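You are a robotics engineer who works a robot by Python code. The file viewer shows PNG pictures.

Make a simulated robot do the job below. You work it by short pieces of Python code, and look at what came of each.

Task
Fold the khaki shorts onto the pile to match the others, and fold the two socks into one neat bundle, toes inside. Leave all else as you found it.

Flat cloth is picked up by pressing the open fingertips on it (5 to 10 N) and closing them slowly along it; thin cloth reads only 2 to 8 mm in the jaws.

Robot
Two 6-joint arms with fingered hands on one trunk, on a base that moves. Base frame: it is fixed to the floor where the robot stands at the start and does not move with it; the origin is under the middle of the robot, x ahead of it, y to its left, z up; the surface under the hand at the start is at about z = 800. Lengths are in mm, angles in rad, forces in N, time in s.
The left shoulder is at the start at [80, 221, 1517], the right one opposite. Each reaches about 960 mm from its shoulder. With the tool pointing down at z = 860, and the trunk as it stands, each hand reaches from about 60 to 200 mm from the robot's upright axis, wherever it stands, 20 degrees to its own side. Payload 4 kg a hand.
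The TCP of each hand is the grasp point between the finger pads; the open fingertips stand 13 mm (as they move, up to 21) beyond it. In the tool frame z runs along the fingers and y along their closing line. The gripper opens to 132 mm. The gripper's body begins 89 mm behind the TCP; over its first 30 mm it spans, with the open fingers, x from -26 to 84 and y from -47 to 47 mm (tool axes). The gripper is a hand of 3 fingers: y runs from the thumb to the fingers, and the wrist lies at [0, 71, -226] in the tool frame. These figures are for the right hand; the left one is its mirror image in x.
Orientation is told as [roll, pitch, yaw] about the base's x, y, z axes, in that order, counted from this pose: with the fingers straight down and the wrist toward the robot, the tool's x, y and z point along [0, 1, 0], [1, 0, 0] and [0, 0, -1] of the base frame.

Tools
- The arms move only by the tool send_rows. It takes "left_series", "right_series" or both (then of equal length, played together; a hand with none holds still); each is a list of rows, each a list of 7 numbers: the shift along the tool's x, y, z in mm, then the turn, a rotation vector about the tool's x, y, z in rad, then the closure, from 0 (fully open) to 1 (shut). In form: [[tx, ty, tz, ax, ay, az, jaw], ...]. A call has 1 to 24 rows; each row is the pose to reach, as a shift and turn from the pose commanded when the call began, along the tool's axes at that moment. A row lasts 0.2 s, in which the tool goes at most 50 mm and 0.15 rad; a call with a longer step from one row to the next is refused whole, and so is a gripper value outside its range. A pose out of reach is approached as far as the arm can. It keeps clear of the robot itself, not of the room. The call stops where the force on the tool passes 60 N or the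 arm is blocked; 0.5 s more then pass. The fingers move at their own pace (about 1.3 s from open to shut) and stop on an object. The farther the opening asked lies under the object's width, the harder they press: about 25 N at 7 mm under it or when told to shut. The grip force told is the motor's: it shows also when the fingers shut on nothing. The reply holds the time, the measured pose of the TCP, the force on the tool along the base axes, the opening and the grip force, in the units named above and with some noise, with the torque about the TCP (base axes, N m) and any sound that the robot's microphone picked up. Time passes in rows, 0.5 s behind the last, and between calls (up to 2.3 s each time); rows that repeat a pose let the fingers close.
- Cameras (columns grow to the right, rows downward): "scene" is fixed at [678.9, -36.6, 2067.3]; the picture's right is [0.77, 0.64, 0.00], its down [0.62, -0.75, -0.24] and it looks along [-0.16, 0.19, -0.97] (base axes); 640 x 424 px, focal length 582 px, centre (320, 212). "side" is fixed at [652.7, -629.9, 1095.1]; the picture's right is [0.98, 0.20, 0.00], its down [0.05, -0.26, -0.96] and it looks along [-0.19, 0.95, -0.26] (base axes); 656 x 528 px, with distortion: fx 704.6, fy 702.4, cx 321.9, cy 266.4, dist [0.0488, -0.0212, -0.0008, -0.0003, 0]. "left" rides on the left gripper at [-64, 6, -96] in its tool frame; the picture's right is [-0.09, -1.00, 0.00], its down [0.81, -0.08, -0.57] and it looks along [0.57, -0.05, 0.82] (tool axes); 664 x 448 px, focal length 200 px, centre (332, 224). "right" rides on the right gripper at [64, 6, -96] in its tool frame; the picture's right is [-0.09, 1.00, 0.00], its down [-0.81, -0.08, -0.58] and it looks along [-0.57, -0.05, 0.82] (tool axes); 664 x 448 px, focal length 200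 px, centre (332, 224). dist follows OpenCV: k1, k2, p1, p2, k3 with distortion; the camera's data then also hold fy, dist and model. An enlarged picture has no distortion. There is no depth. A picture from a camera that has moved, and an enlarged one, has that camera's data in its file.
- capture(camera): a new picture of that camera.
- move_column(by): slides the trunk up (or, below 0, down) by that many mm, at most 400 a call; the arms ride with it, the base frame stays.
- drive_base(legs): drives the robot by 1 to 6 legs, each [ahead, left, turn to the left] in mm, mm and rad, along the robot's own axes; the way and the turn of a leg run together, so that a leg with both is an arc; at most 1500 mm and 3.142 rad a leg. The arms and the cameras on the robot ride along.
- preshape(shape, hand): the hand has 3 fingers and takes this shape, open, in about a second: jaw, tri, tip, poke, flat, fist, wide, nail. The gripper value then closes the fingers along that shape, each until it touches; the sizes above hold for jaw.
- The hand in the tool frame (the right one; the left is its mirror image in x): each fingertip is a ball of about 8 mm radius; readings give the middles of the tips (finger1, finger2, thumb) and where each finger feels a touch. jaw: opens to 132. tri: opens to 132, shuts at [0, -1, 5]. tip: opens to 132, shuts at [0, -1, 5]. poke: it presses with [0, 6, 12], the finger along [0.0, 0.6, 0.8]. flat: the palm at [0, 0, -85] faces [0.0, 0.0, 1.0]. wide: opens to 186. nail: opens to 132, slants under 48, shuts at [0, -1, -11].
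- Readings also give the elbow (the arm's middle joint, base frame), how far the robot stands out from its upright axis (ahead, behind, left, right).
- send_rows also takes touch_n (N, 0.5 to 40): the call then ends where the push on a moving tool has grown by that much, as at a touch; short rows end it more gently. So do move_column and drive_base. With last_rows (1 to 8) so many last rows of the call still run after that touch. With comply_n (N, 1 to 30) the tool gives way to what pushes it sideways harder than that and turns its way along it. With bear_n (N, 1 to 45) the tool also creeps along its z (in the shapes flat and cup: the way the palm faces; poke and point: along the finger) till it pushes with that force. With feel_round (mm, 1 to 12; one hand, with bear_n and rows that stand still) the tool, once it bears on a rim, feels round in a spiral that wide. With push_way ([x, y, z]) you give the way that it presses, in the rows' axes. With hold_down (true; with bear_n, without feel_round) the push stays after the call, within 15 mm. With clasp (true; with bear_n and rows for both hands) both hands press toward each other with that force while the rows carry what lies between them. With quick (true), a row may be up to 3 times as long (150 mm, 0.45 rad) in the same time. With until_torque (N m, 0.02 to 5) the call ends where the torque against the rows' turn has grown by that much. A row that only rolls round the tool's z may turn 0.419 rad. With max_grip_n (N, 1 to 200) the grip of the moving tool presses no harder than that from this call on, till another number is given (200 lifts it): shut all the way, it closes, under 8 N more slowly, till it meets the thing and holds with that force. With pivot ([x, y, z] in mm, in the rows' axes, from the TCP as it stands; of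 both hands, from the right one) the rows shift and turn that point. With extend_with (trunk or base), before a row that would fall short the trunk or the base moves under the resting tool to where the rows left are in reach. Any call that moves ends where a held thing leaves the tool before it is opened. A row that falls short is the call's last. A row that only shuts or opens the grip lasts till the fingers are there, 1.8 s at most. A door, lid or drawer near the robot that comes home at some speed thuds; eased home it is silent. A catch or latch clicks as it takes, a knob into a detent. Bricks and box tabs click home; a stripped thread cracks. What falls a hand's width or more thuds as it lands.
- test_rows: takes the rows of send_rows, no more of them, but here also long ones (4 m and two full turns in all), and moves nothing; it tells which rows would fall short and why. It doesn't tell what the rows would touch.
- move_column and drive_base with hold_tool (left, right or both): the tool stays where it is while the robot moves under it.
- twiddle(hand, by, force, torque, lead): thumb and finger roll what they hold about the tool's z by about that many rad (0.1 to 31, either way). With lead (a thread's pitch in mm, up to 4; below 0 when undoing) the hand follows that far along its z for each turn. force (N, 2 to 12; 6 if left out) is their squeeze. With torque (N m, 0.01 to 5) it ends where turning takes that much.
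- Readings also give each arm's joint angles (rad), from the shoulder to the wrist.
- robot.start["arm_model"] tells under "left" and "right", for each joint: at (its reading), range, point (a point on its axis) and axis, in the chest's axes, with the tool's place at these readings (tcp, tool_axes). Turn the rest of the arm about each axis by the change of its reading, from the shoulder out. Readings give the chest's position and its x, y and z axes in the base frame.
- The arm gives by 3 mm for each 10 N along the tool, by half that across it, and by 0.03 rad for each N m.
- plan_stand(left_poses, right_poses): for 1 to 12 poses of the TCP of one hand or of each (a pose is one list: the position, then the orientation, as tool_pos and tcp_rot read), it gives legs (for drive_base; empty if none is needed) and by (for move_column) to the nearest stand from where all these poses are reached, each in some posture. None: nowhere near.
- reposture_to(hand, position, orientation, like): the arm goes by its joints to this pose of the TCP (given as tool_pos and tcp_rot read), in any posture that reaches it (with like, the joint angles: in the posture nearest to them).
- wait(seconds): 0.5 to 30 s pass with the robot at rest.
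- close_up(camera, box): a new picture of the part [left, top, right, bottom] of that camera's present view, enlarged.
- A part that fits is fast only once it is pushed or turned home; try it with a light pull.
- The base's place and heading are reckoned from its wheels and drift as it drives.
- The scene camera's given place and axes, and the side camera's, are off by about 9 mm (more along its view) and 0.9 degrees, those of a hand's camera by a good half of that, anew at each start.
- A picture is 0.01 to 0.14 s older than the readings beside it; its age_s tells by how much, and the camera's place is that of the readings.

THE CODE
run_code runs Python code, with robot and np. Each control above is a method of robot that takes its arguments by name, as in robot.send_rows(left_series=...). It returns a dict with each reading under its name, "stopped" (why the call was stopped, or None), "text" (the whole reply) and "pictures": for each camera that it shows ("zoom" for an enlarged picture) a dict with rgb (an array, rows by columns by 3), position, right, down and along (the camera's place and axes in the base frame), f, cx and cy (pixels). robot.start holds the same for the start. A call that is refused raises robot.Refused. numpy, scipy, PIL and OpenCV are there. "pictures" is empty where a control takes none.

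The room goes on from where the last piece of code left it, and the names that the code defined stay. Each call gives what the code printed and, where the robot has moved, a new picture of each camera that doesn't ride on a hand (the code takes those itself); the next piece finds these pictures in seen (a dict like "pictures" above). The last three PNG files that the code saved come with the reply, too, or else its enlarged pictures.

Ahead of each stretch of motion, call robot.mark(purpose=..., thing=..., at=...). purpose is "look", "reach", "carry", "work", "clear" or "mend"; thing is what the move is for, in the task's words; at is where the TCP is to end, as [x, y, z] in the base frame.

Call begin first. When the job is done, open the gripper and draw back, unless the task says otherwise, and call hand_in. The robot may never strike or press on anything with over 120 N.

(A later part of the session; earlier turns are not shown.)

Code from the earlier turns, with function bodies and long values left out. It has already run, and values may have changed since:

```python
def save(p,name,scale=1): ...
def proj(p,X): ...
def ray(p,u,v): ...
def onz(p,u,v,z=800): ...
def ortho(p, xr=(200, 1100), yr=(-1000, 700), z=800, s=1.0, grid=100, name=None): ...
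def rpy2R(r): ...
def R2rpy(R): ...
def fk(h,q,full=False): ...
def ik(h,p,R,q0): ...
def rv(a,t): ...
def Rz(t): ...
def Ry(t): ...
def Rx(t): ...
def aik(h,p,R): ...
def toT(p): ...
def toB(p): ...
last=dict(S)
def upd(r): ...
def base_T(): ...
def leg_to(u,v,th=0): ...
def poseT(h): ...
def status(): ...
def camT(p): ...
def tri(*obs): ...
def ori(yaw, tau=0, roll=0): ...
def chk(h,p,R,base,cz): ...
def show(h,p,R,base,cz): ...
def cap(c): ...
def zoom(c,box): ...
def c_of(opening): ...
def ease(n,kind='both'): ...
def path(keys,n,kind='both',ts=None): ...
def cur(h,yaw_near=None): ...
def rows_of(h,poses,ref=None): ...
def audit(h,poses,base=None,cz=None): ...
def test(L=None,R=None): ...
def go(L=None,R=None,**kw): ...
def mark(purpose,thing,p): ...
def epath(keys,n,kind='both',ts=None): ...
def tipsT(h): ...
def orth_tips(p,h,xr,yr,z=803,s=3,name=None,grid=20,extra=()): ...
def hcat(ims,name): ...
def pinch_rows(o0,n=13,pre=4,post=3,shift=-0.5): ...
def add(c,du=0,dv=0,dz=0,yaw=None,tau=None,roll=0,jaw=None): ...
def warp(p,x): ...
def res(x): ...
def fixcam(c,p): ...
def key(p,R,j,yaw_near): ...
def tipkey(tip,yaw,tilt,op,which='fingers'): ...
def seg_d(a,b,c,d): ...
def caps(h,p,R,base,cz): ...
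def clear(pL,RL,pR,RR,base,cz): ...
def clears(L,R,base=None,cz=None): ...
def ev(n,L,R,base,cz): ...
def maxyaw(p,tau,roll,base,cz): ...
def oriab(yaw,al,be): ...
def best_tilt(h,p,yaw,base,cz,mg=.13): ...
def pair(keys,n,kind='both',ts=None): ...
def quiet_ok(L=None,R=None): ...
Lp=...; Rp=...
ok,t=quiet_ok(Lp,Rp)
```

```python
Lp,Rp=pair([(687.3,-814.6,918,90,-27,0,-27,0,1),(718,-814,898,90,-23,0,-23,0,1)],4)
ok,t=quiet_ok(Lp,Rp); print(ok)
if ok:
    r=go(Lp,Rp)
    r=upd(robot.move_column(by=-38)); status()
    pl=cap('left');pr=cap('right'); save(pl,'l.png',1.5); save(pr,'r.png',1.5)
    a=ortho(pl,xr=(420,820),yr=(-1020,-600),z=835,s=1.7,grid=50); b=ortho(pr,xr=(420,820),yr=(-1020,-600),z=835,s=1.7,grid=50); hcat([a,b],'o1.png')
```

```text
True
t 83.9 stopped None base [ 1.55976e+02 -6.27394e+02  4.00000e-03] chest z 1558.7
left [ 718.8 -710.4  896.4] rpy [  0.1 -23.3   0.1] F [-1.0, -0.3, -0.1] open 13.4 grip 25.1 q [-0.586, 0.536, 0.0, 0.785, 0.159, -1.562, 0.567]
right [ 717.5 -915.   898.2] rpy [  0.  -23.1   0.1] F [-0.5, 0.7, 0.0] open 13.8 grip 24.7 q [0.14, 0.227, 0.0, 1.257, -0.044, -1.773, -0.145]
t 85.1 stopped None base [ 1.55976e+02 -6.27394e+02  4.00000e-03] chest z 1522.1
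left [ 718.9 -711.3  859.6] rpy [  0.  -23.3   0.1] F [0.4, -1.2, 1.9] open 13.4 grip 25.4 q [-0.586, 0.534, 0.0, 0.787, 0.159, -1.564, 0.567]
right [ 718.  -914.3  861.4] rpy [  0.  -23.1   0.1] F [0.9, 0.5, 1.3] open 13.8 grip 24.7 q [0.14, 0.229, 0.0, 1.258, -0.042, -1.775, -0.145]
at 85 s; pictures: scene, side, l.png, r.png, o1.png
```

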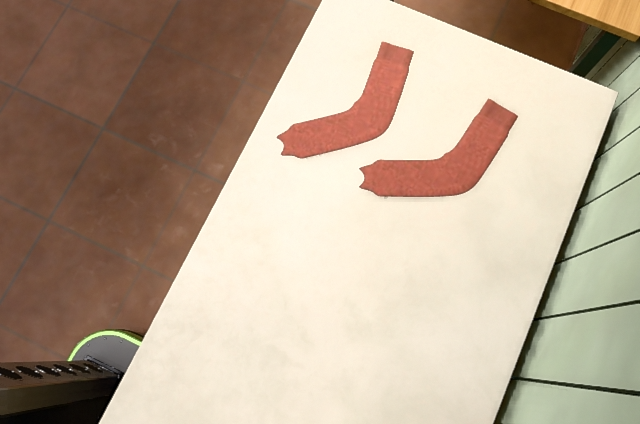

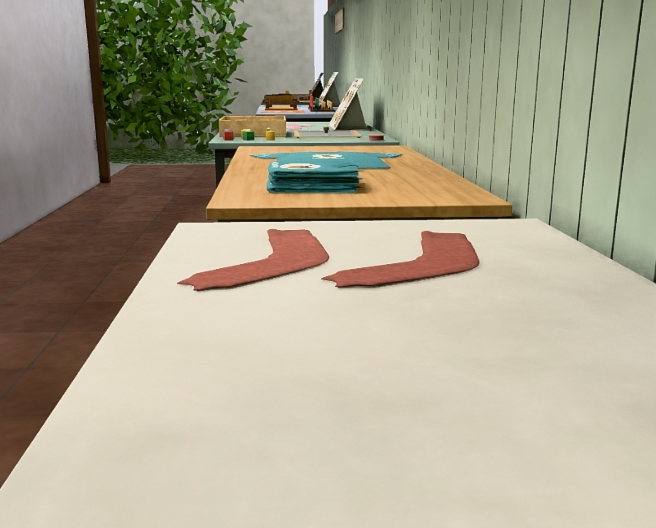

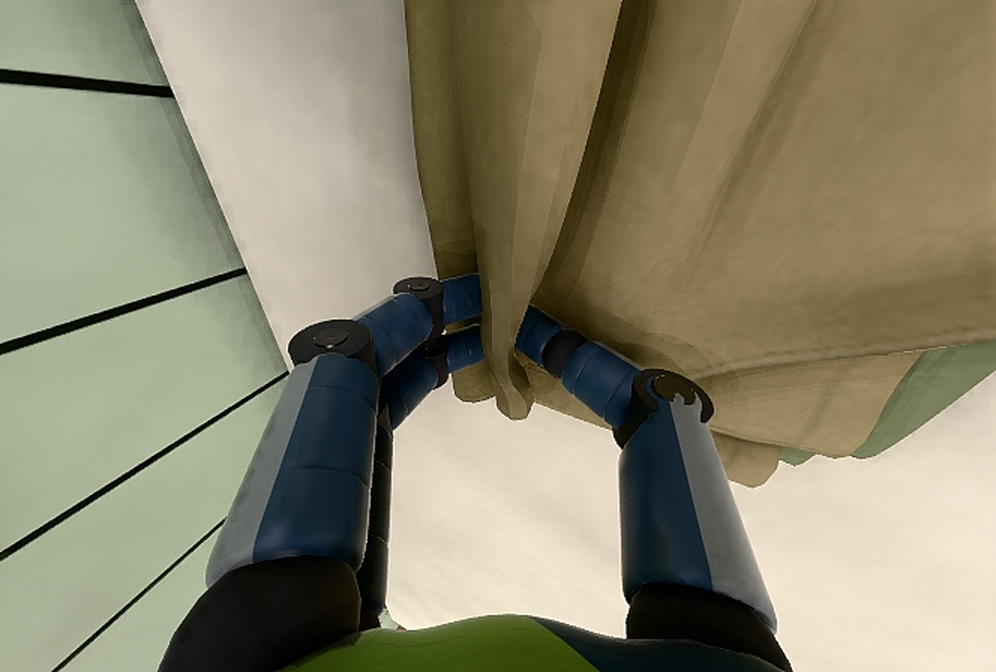

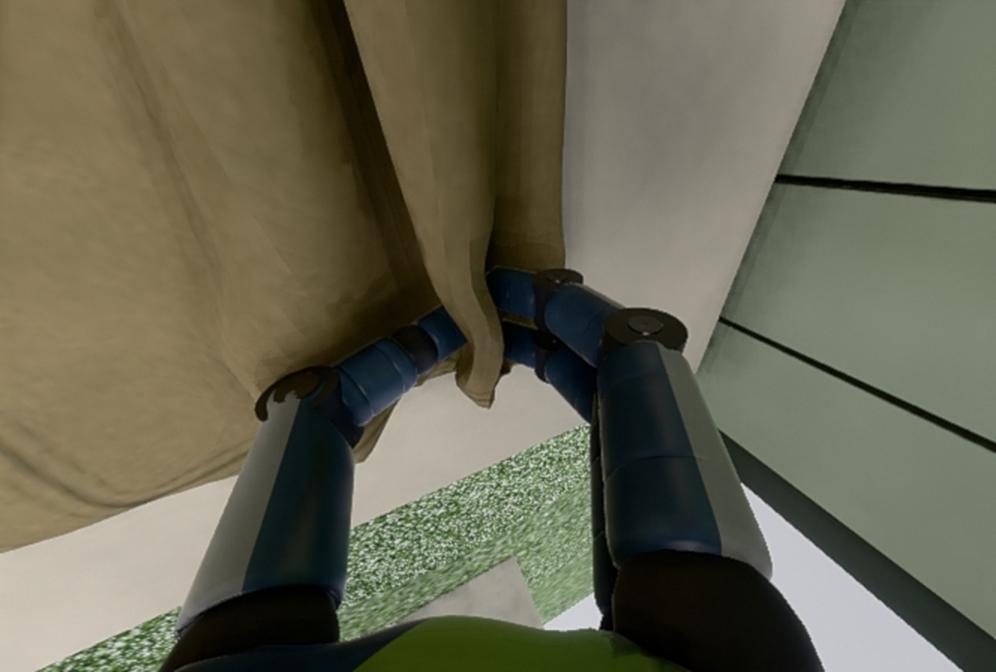

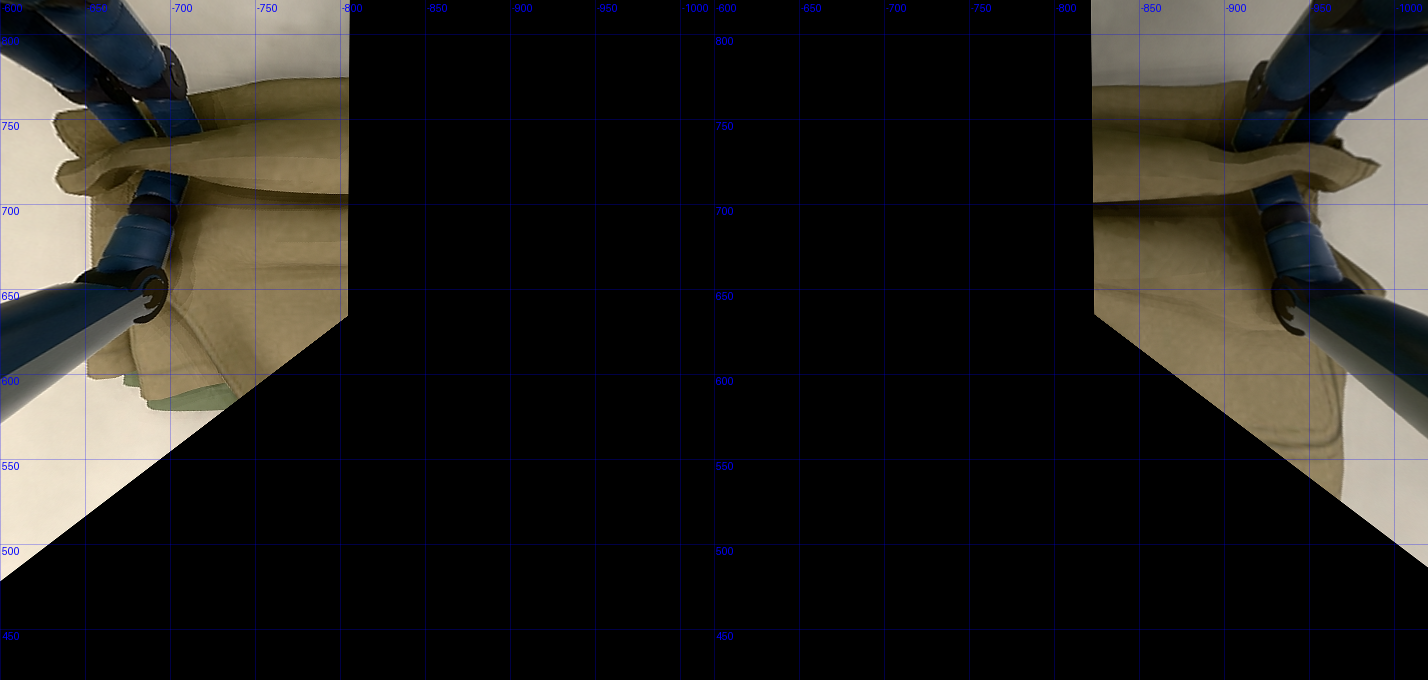

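```python
j=c_of(55)
Lp,Rp=pair([(718.5,-813,860.5,90,-23,0,-23,0,1),(730,-813,868,90,-19,0,-19,0,1),(746,-813,868,90,-15,0,-15,0,1),(758,-813,874,90,-14,0,-14,0,c_of(28)),(772,-813,880,90,-14,0,-14,0,j)],11,'lin',ts=[0,.8,1.8,2.8,3.8])
r=test(Lp,Rp)
```

```text
left margins [0.46, 0.47, 0.33, -9.0, -9.0, -9.0, -9.0, -9.0, -9.0, -9.0, -9.0] maxD 999 step 7.0 0.037
right margins [0.21, 0.19, 0.18, 0.17, 0.17, 0.18, 0.18, 0.18, 0.18, 0.18, 0.19] maxD 688 step 6.5 0.034
left hand would fall short: row 5, 6, 7, 8, 9, 10, 11 (row 5: the arm is stretched; short by 5.0 mm and 0.017 rad; the last pose is in reach with the trunk moved by -50.0 mm; with extend_with the robot looks for a place from which the rows are in reach)
left fingertips at the last pose, as now bent (base frame): [[946.0, -490.0, 880.0], [939.0, -467.0, 880.0], [924.0, -484.0, 877.0]]
right fingertips at the last pose, as now bent (base frame): [[992.0, -666.0, 878.0], [998.0, -689.0, 878.0], [977.0, -682.0, 875.0]]
at 85 s; pictures: scene, side
```

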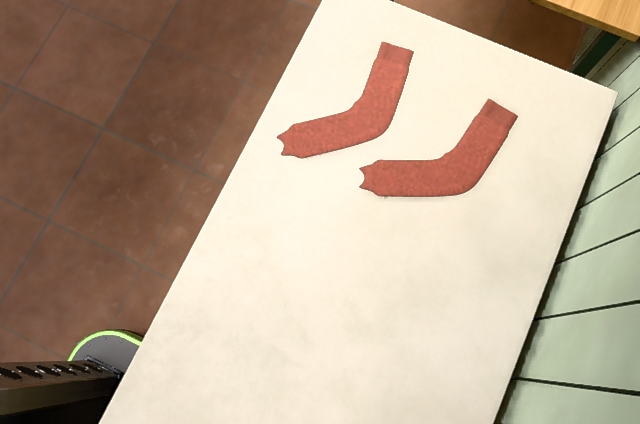

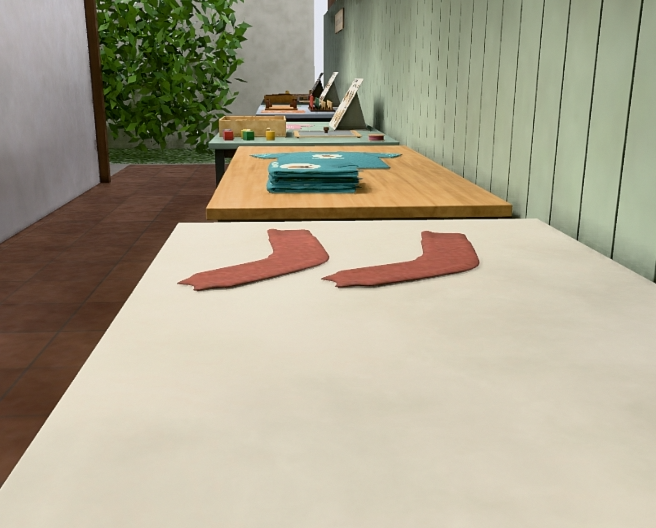

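```python
Lp,Rp=pair([(718.5,-813,860.5,90,-23,0,-23,0,1),(730,-813,868,90,-22,0,-23,0,1),(745,-813,868,90,-21,0,-22,0,1),(757,-813,875,90,-20,0,-21,0,c_of(28)),(770,-813,882,90,-20,0,-20,0,j)],11,'lin',ts=[0,.8,1.8,2.8,3.8])
audit('left',Lp,cz=1472);audit('right',Rp,cz=1472)
r=upd(robot.move_column(by=-50,hold_tool='both')); status()
ok,t=quiet_ok(Lp,Rp); print(ok)
if ok:
    mark('clear','khaki shorts',Rp[-1][0])
    r=go(Lp,Rp)
    pl=cap('left');pr=cap('right'); save(pl,'l.png',1.5); save(pr,'r.png',1.5)
    a=ortho(pl,xr=(420,860),yr=(-1020,-600),z=845,s=1.7,grid=50); b=ortho(pr,xr=(420,860),yr=(-1020,-600),z=845,s=1.7,grid=50); hcat([a,b],'o1.png')
```

```text
left margins [0.27, 0.27, 0.27, 0.28, 0.3, 0.3, 0.3, 0.3, 0.31, 0.31, 0.32] maxD 704 step 7.1 0.014
right margins [0.08, 0.08, 0.08, 0.08, 0.09, 0.08, 0.08, 0.07, 0.06, 0.06, 0.06] maxD 636 step 6.5 0.008
t 86.5 stopped None base [ 1.55976e+02 -6.27394e+02  4.00000e-03] chest z 1471.9
left [ 718.7 -711.8  860. ] rpy [  0.  -23.3   0.1] F [-0.5, 0.3, 0.1] open 13.4 grip 24.9 q [-0.586, 0.48, 0.0, 1.03, 0.162, -1.749, 0.597]
right [ 718.  -914.   861.2] rpy [  0.  -23.1   0.1] F [-0.8, 1.5, 1.4] open 13.8 grip 24.9 q [0.14, 0.209, 0.0, 1.429, -0.044, -1.929, -0.15]
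True
t 89.2 stopped None base [ 1.55976e+02 -6.27394e+02  4.00000e-03] chest z 1471.0
left [ 769.1 -710.5  881.2] rpy [  0.1 -20.   -0.1] F [0.1, -0.1, 0.8] open 54.0 grip 0.0 q [-0.525, 0.681, 0.0, 0.754, 0.173, -1.733, 0.527]
right [ 770.3 -915.5  880. ] rpy [ -0.1 -20.    0.1] F [-0.6, 0.1, -1.3] open 53.6 grip 0.0 q [0.127, 0.396, 0.0, 1.225, -0.047, -1.965, -0.138]
at 89 s; pictures: scene, side, l.png, r.png, o1.png
```

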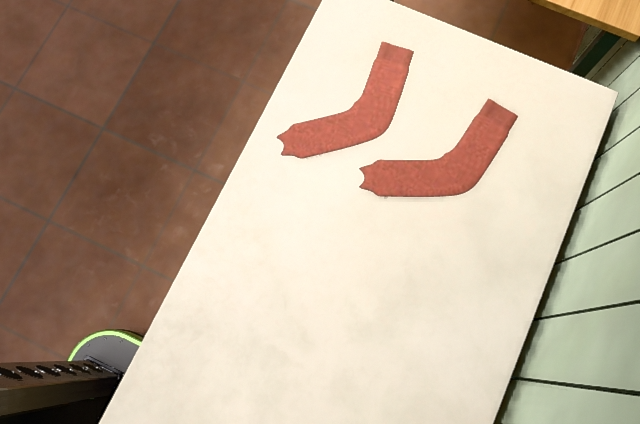

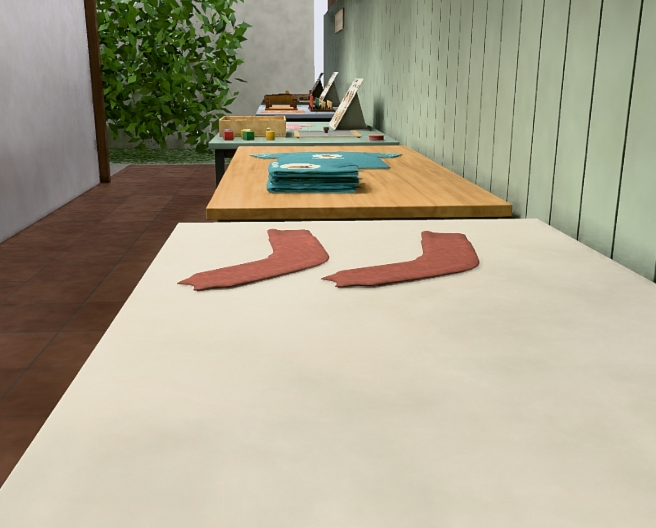

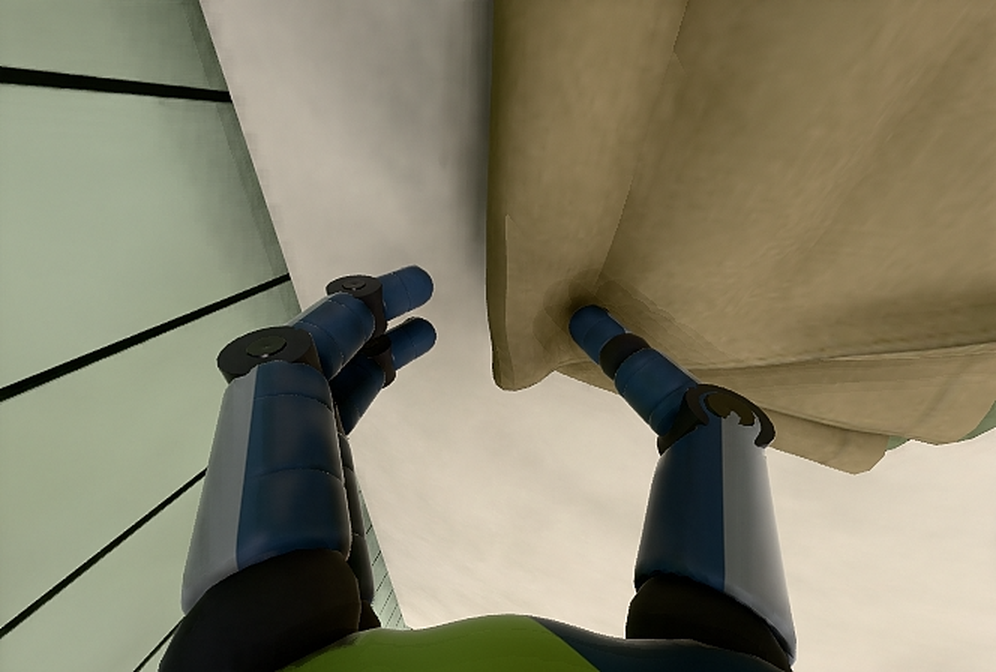

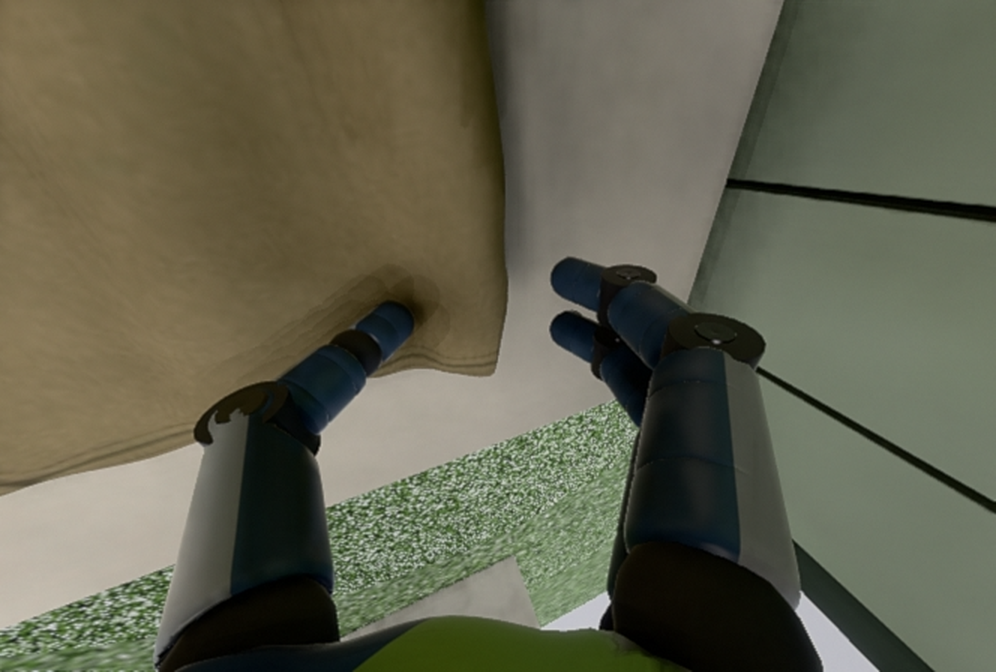

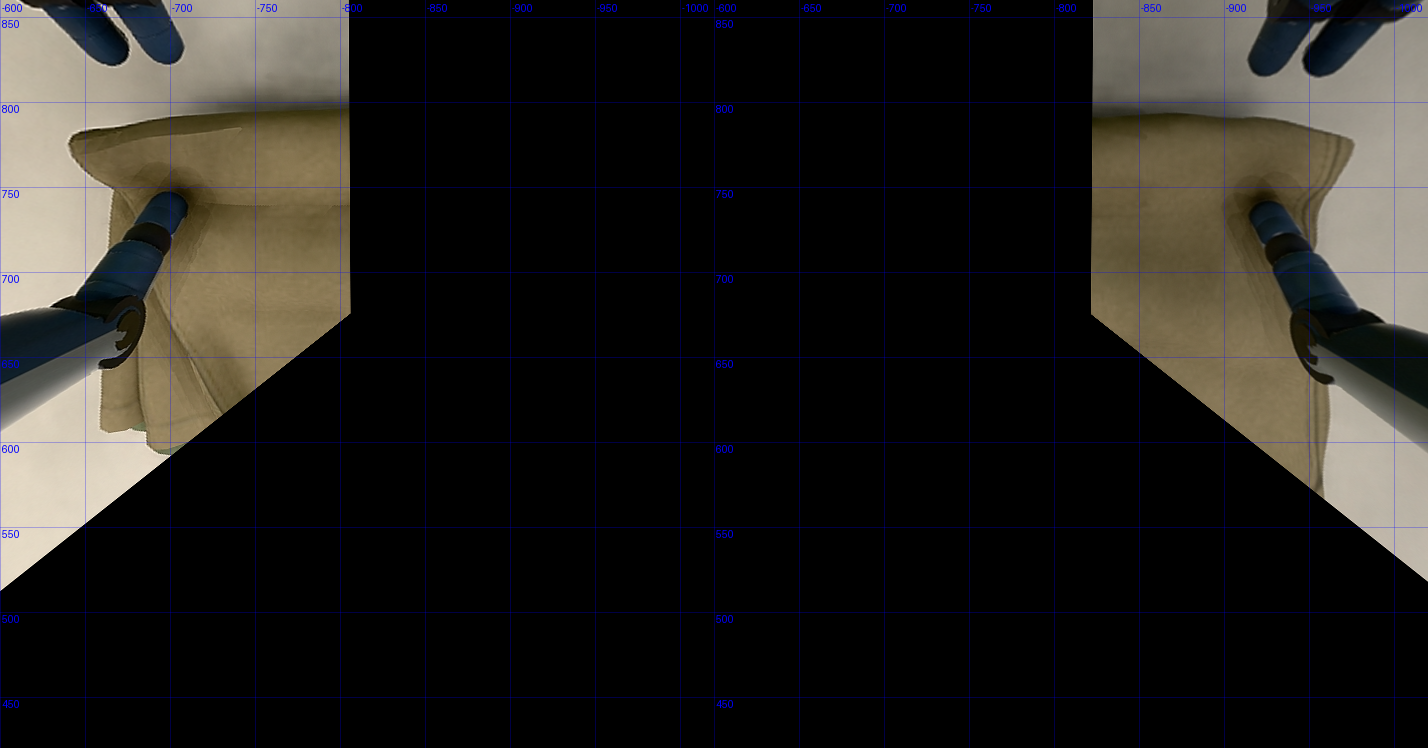

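```python
Lp,Rp=pair([(769.7,-813,880.6,90,-20,0,-20,0,j),(786,-813,879,90,-22,0,-22,0,j),(791,-813,868,90,-23,0,-23,0,j),(791,-813,852,90,-23,0,-23,0,j)],10,'lin')
r=test(Lp,Rp)
if 'fall short' not in r['text']:
    mark('work','khaki shorts',Rp[-1][0])
    r=go(Lp,Rp,touch_n=4); print(np.round(tipsT('left')),np.round(tipsT('right')))
    pl=cap('left');pr=cap('right'); save(pl,'l.png',1.5); save(pr,'r.png',1.5)
```

```text
left margins [0.35, 0.37, 0.39, 0.4, 0.43, 0.42, 0.35, 0.24, -9.0, -9.0] maxD 999 step 5.9 0.010
right margins [0.07, 0.09, 0.1, 0.11, 0.13, 0.15, 0.17, 0.19, 0.2, 0.22] maxD 660 step 5.3 0.010
every row is in reach
left fingertips at the last pose, as now bent (base frame): [[987.0, -479.0, 862.0], [981.0, -456.0, 862.0], [920.0, -485.0, 835.0]]
right fingertips at the last pose, as now bent (base frame): [[1034.0, -654.0, 861.0], [1040.0, -677.0, 862.0], [974.0, -683.0, 834.0]]
t 91.7 stopped stopped in row 10 (right hand): the force on the tool changed by as much as was asked; the commanded pose now lies on the row's line, as far along as the tool got base [ 1.55976e+02 -6.27394e+02  4.00000e-03] chest z 1471.0
left [ 793.6 -711.9  865.8] rpy [  0.1 -22.7   0.1] F [-0.4, -0.4, 2.4] open 54.1 grip 0.0 q [-0.517, 0.78, 0.0, 0.515, 0.148, -1.553, 0.496]
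right [ 791.1 -916.2  866.6] rpy [ -0.2 -22.6  -0. ] F [0.9, -0.8, 3.1] open 54.2 grip 0.1 q [0.119, 0.435, 0.0, 1.122, -0.04, -1.854, -0.122]
[[ 828. -724.  875.]
 [ 827. -700.  874.]
 [ 762. -711.  848.]] [[ 826. -905.  874.]
 [ 825. -928.  876.]
 [ 759. -916.  849.]]
at 92 s; pictures: scene, side, l.png, r.png
```

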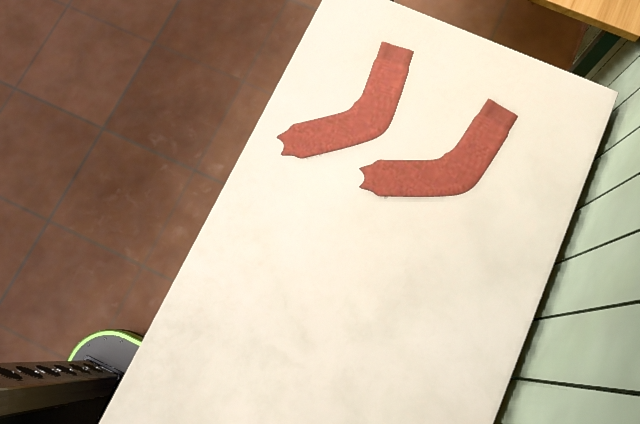

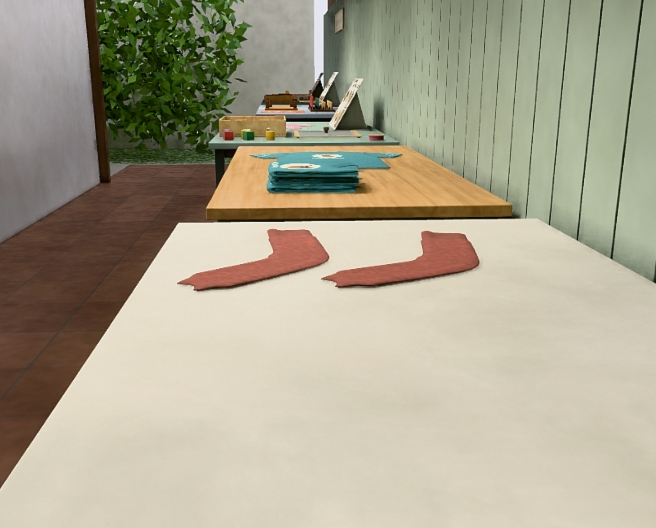

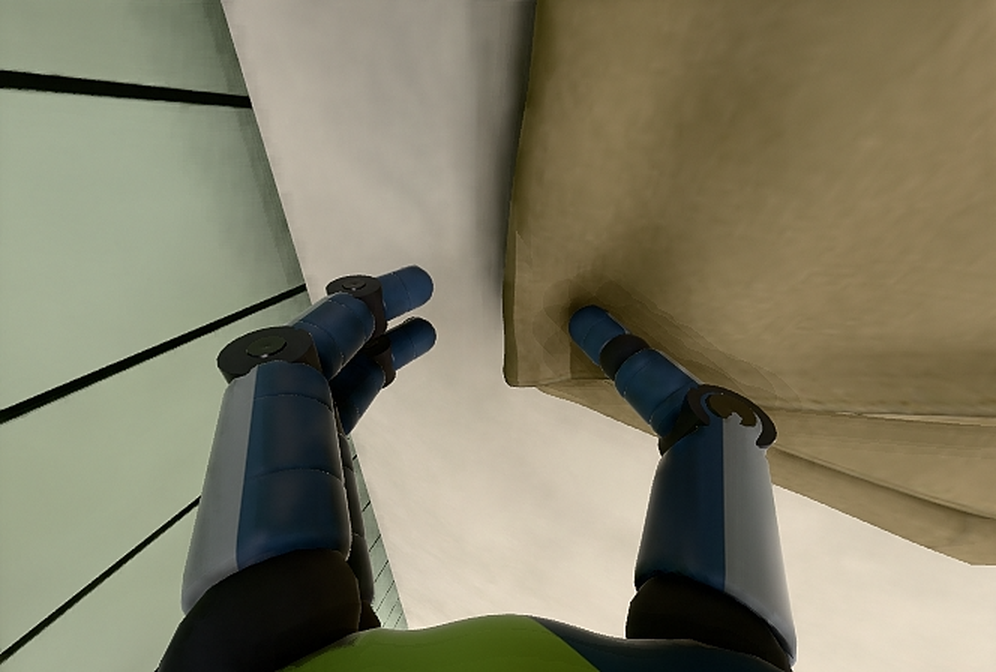

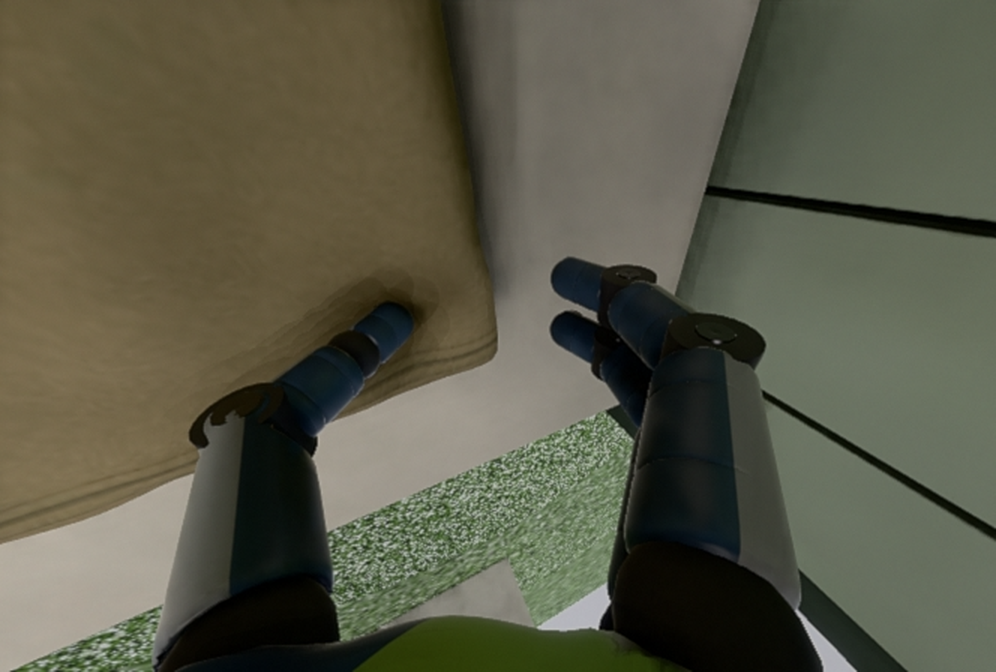

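```python
cl=cur('left',0);cr=cur('right',0)
Lp=epath([cl,(788,-711,895,0,-25,0,j),(740,-690,965,10,-32,0,c_of(44)),(680,-670,1000,25,-36,0,c_of(44))],10)
Rp=epath([cr,(786,-916,895,0,-26,0,j),(740,-910,965,-8,-36,0,c_of(44)),(680,-890,1000,-20,-42,0,c_of(44))],10)
clears(Lp,Rp);r=test(Lp,Rp)
if 'fall short' not in r['text']:
    mark('clear','khaki shorts',Rp[-1][0])
    r=go(Lp,Rp)
    pl=cap('left');pr=cap('right'); save(pl,'l.png',1.5); save(pr,'r.png',1.5)
    a=ortho(pl,xr=(440,860),yr=(-1020,-600),z=842,s=1.7,grid=50); b=ortho(pr,xr=(440,860),yr=(-1020,-600),z=842,s=1.7,grid=50); hcat([a,b],'o1.png')
```

```text
clear [20, 20, 24, 29, 36, 43, 47, 50, 52, 53]
left margins [0.43, 0.35, 0.25, 0.18, 0.14, 0.12, 0.11, 0.12, 0.13, 0.14] maxD 715 step 25.9 0.078
right margins [0.15, 0.12, 0.08, 0.05, 0.02, 0.01, 0.0, 0.0, 0.01, 0.01] maxD 646 step 23.8 0.072
every row is in reach
left fingertips at the last pose, as now bent (base frame): [[860.0, -454.0, 1016.0], [847.0, -435.0, 1010.0], [811.0, -487.0, 976.0]]
right fingertips at the last pose, as now bent (base frame): [[920.0, -672.0, 1020.0], [919.0, -695.0, 1015.0], [865.0, -673.0, 974.0]]
t 94.3 stopped None base [ 1.55976e+02 -6.27394e+02  4.00000e-03] chest z 1469.7
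left [ 677.3 -669.   998.2] rpy [-17.4 -32.2  29.9] F [-0.4, 0.3, -0.8] open 43.7 grip 0.1 q [-0.569, 0.162, 0.0, 1.85, 0.253, -1.862, 1.005]
right [ 678.9 -889.2  999.3] rpy [ 17.4 -38.7 -26.7] F [-0.8, -0.1, 0.1] open 43.1 grip 0.0 q [0.187, -0.045, 0.0, 2.077, 0.257, -1.995, 0.194]
at 94 s; pictures: scene, side, l.png, r.png, o1.png
```

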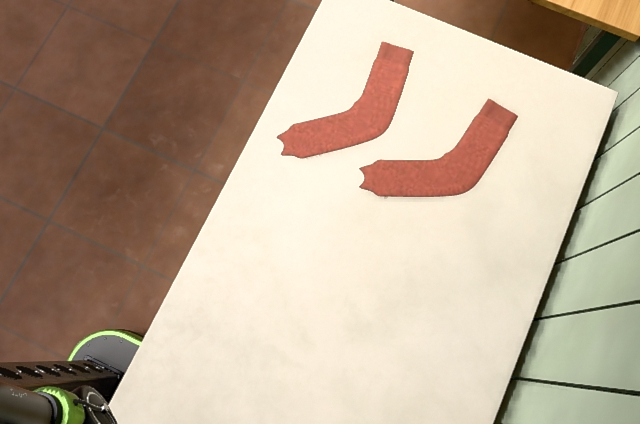

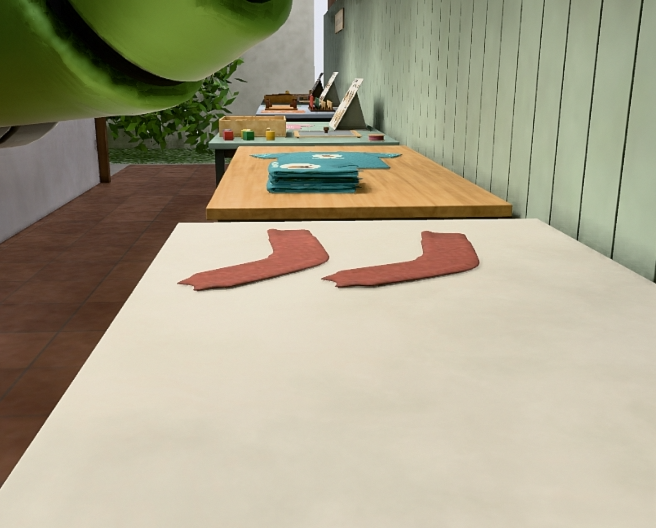

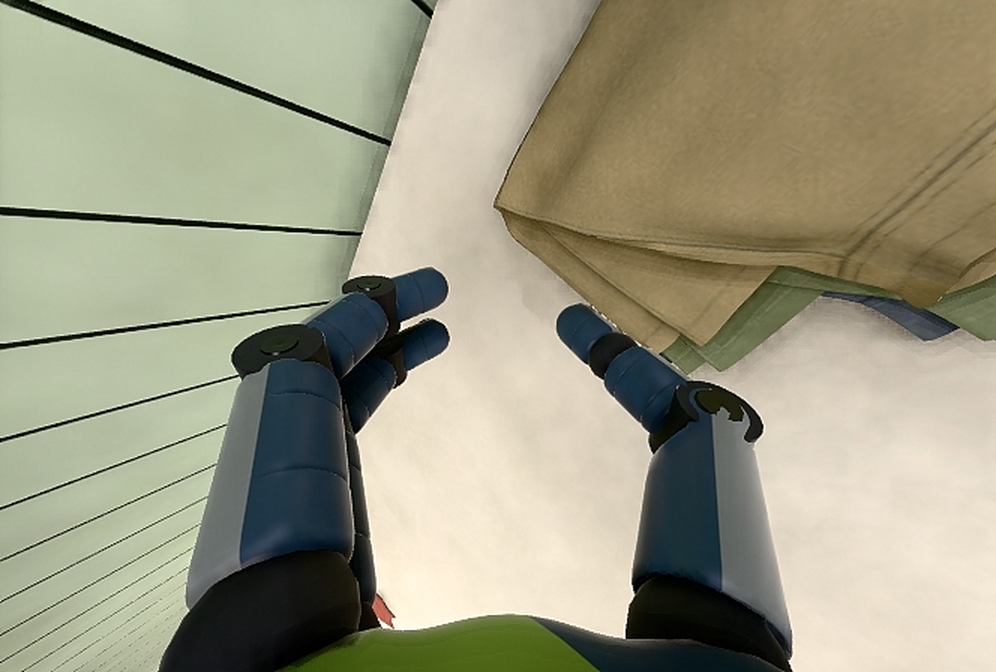

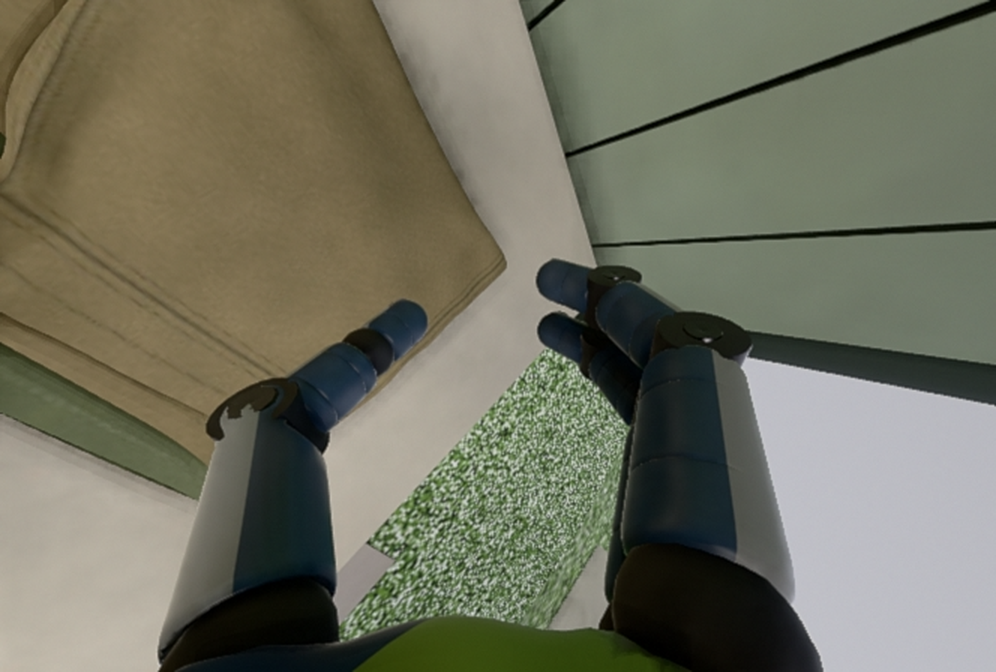

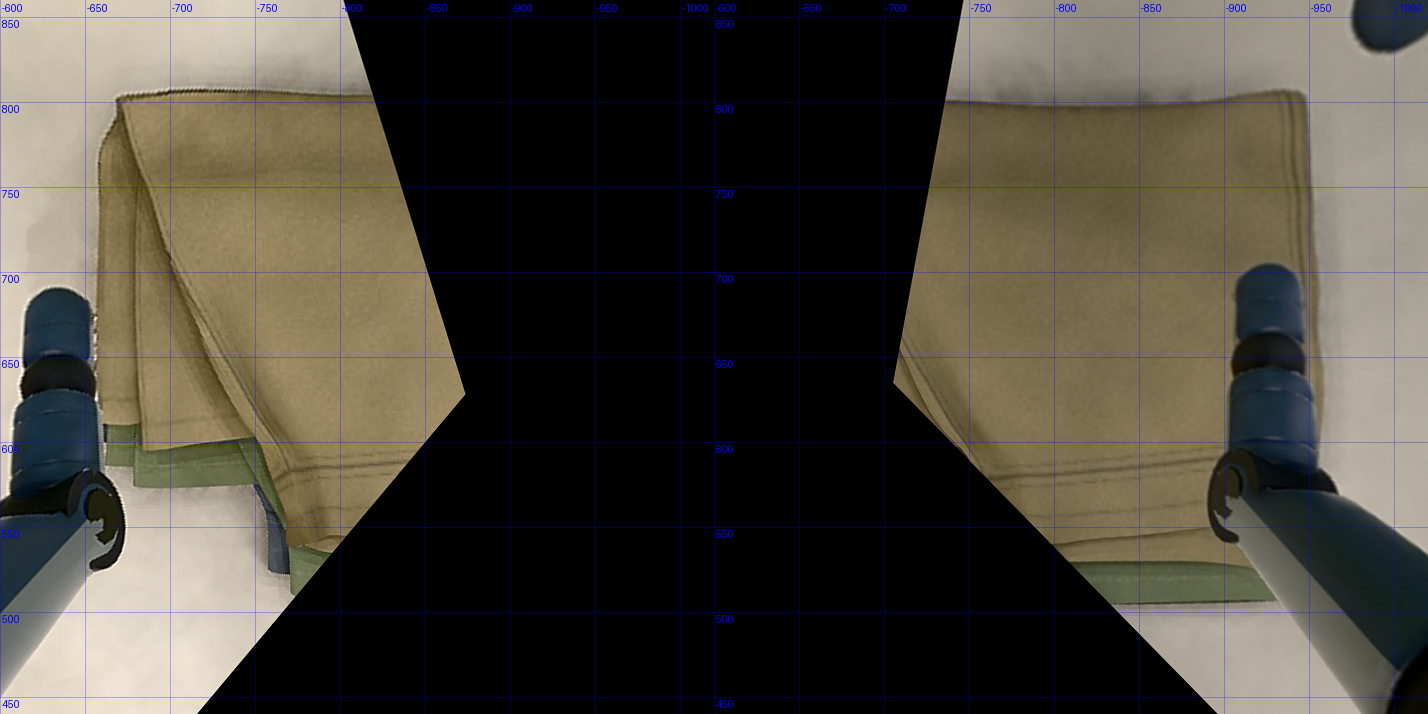

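```python
pl_before,pr_before=pl,pr
def thumbkey(tip,yaw,al,op,be=0):
    R=oriab(yaw,al,be); return key(np.array(tip,float)-R@np.array([0,-op/2-9.5,4]),R,c_of(op),yaw)
cl=cur('left',25);cr=cur('right',-20)
Lk=[cl,thumbkey((652,-748,900),18,-32,80),thumbkey((652,-750,862),18,-30,80)]
Rk=[cr,thumbkey((624,-920,900),-15,-36,80),thumbkey((624,-922,862),-15,-33,80)]
Lp=epath(Lk,8);Rp=epath(Rk,8)
clears(Lp,Rp);r=test(Lp,Rp)
L2=[ (k[:3],ori(*k[3:6]),k[6]) for k in [thumbkey((620,-750,848),18,-30,80)]];R2=[ (k[:3],ori(*k[3:6]),k[6]) for k in [thumbkey((592,-922,848),-15,-33,80)]]
print(quiet_ok(Lp+L2,Rp+R2)); audit('left',L2);audit('right',R2)
```

```text
clear [47, 33, 19, 11, 8, 7, 7, 7]
left margins [0.14, 0.13, 0.13, 0.15, 0.19, 0.24, 0.29, 0.31] maxD 640 step 22.4 0.067
right margins [0.01, 0.01, 0.02, 0.04, 0.07, 0.09, 0.12, 0.13] maxD 511 step 20.7 0.062
every row is in reach
left fingertips at the last pose, as now bent (base frame): [[892.0, -522.0, 901.0], [878.0, -503.0, 901.0], [841.0, -542.0, 871.0]]
right fingertips at the last pose, as now bent (base frame): [[913.0, -713.0, 905.0], [913.0, -737.0, 905.0], [862.0, -725.0, 872.0]]
(True, 'every row is in reach\nleft fingertips at the last pose, as now bent (base frame): [[861.0, -531.0, 887.0], [847.0, -511.0, 887.0], [810.0, -550.0, 857.0]]\nright fingertips at the last pose, as now bent (base frame): [[883.0, -721.0, 890.0], [883.0, -745.0, 890.0], [831.0, -734.0, 858.0]]')
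Traceback (most recent call last):
  File "code53", line 11, in <module>
    print(quiet_ok(Lp+L2,Rp+R2)); audit('left',L2);audit('right',R2)
                                  ~~~~~^^^^^^^^^^^
  File "code12", line 41, in audit
    o=chk(h,p,R,base,cz); ms.append(-9 if o is None else round(o[1],2)); Ds.append(999 if o is None else o[2])
  File "code10", line 14, in chk
    o=aik(h,Rb.T@(np.array(p,float)-[bu,bv,cz])-[3,0,0],Rb.T@R)
  File "code5", line 10, in aik
    if D>L1+L2: return out
         ~~^~~
ValueError: setting an array element with a sequence. The requested array has an inhomogeneous shape after 2 dimensions. The detected shape was (1, 3) + inhomogeneous part.
at 94 s; pictures: scene, side
```

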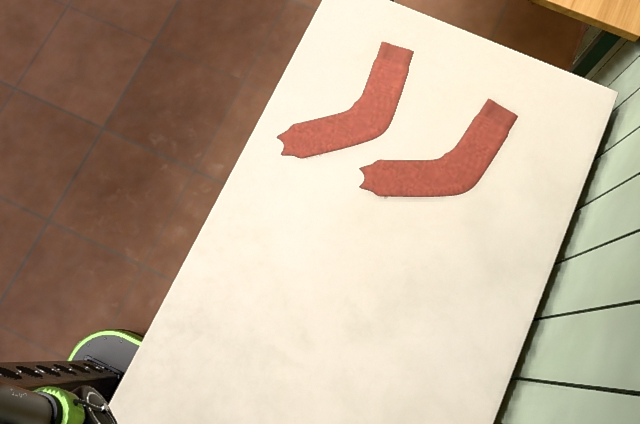

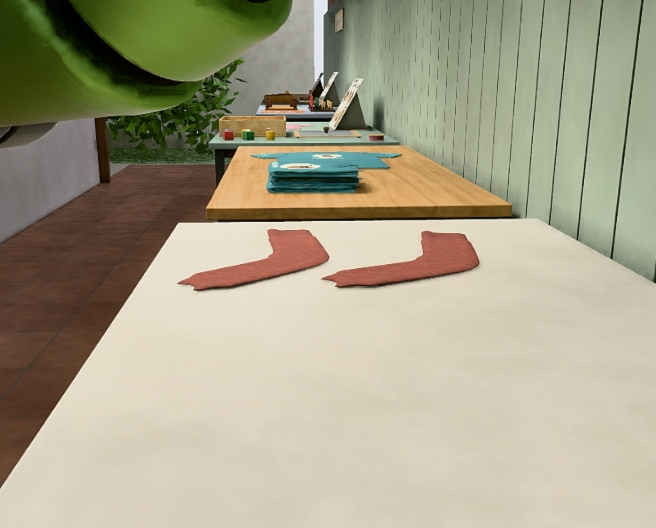

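```python
L2=np.hypot(38,342)
oL=dict(yaw=18,al=-30,op=80,be=-8); oR=dict(yaw=-15,al=-33,op=80,be=8)
Lk=[cl,thumbkey((652,-746,900),**oL),thumbkey((652,-748,864),**oL)]
Rk=[cr,thumbkey((624,-920,900),**{**oR,'al':-36}),thumbkey((624,-920,864),**oR)]
Lp=epath(Lk,8);Rp=epath(Rk,8)
clears(Lp,Rp);r=test(Lp,Rp)
if 'fall short' not in r['text'] and min(clear(a[0],a[1],b[0],b[1],base_T(),1470) for a,b in zip(Lp,Rp))>15:
    mark('mend','khaki shorts',Rp[-1][0])
    r=go(Lp,Rp)
    Lp=epath([cur('left',18),thumbkey((652,-748,840),**oL)],6,'lin');Rp=epath([cur('right',-15),thumbkey((624,-920,840),**oR)],6,'lin')
    r=go(Lp,Rp,touch_n=3); print(np.round(tipsT('left')[2]),np.round(tipsT('right')[2]))
    pl=cap('left');pr=cap('right'); save(pl,'l.png',1.5); save(pr,'r.png',1.5)
    a=ortho(pl,xr=(440,860),yr=(-1020,-600),z=842,s=1.7,grid=50); b=ortho(pr,xr=(440,860),yr=(-1020,-600),z=842,s=1.7,grid=50); hcat([a,b],'o1.png')
```

```text
clear [50, 45, 41, 37, 34, 30, 28, 27]
left margins [0.14, 0.14, 0.15, 0.17, 0.21, 0.27, 0.32, 0.35] maxD 617 step 21.0 0.050
right margins [0.01, 0.02, 0.03, 0.05, 0.07, 0.1, 0.12, 0.13] maxD 510 step 18.8 0.045
every row is in reach
left fingertips at the last pose, as now bent (base frame): [[891.0, -521.0, 905.0], [878.0, -501.0, 901.0], [840.0, -540.0, 873.0]]
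right fingertips at the last pose, as now bent (base frame): [[912.0, -711.0, 908.0], [914.0, -734.0, 905.0], [861.0, -723.0, 874.0]]
t 96.3 stopped None base [ 1.55976e+02 -6.27394e+02  4.00000e-03] chest z 1469.7
left [ 691.6 -733.6  891.6] rpy [ -7.8 -30.1  18. ] F [0.0, 0.1, 0.0] open 79.0 grip 0.0 q [-0.667, 0.335, 0.0, 1.325, 0.206, -1.667, 0.922]
right [ 662.  -931.5  893.4] rpy [  7.8 -33.3 -14.6] F [0.6, 0.4, 0.0] open 79.5 grip 0.0 q [0.258, -0.04, 0.0, 1.792, 0.108, -1.871, -0.059]
t 98.0 stopped stopped in row 6 (left hand): the force on the tool changed by as much as was asked; the commanded pose now lies on the row's line, as far along as the tool got base [ 1.55976e+02 -6.27394e+02  4.00000e-03] chest z 1469.7
left [ 691.5 -735.5  877.3] rpy [ -7.8 -29.7  18. ] F [-1.3, 1.0, 4.3] open 78.8 grip 0.0 q [-0.668, 0.34, 0.0, 1.274, 0.209, -1.623, 0.913]
right [ 661.5 -931.6  878. ] rpy [  8.3 -32.8 -14.8] F [0.1, -0.2, 2.3] open 79.5 grip 0.1 q [0.262, -0.037, 0.0, 1.749, 0.113, -1.84, -0.066]
[ 653. -749.  850.] [ 625. -921.  848.]
at 98 s; pictures: scene, side, l.png, r.png, o1.png
```

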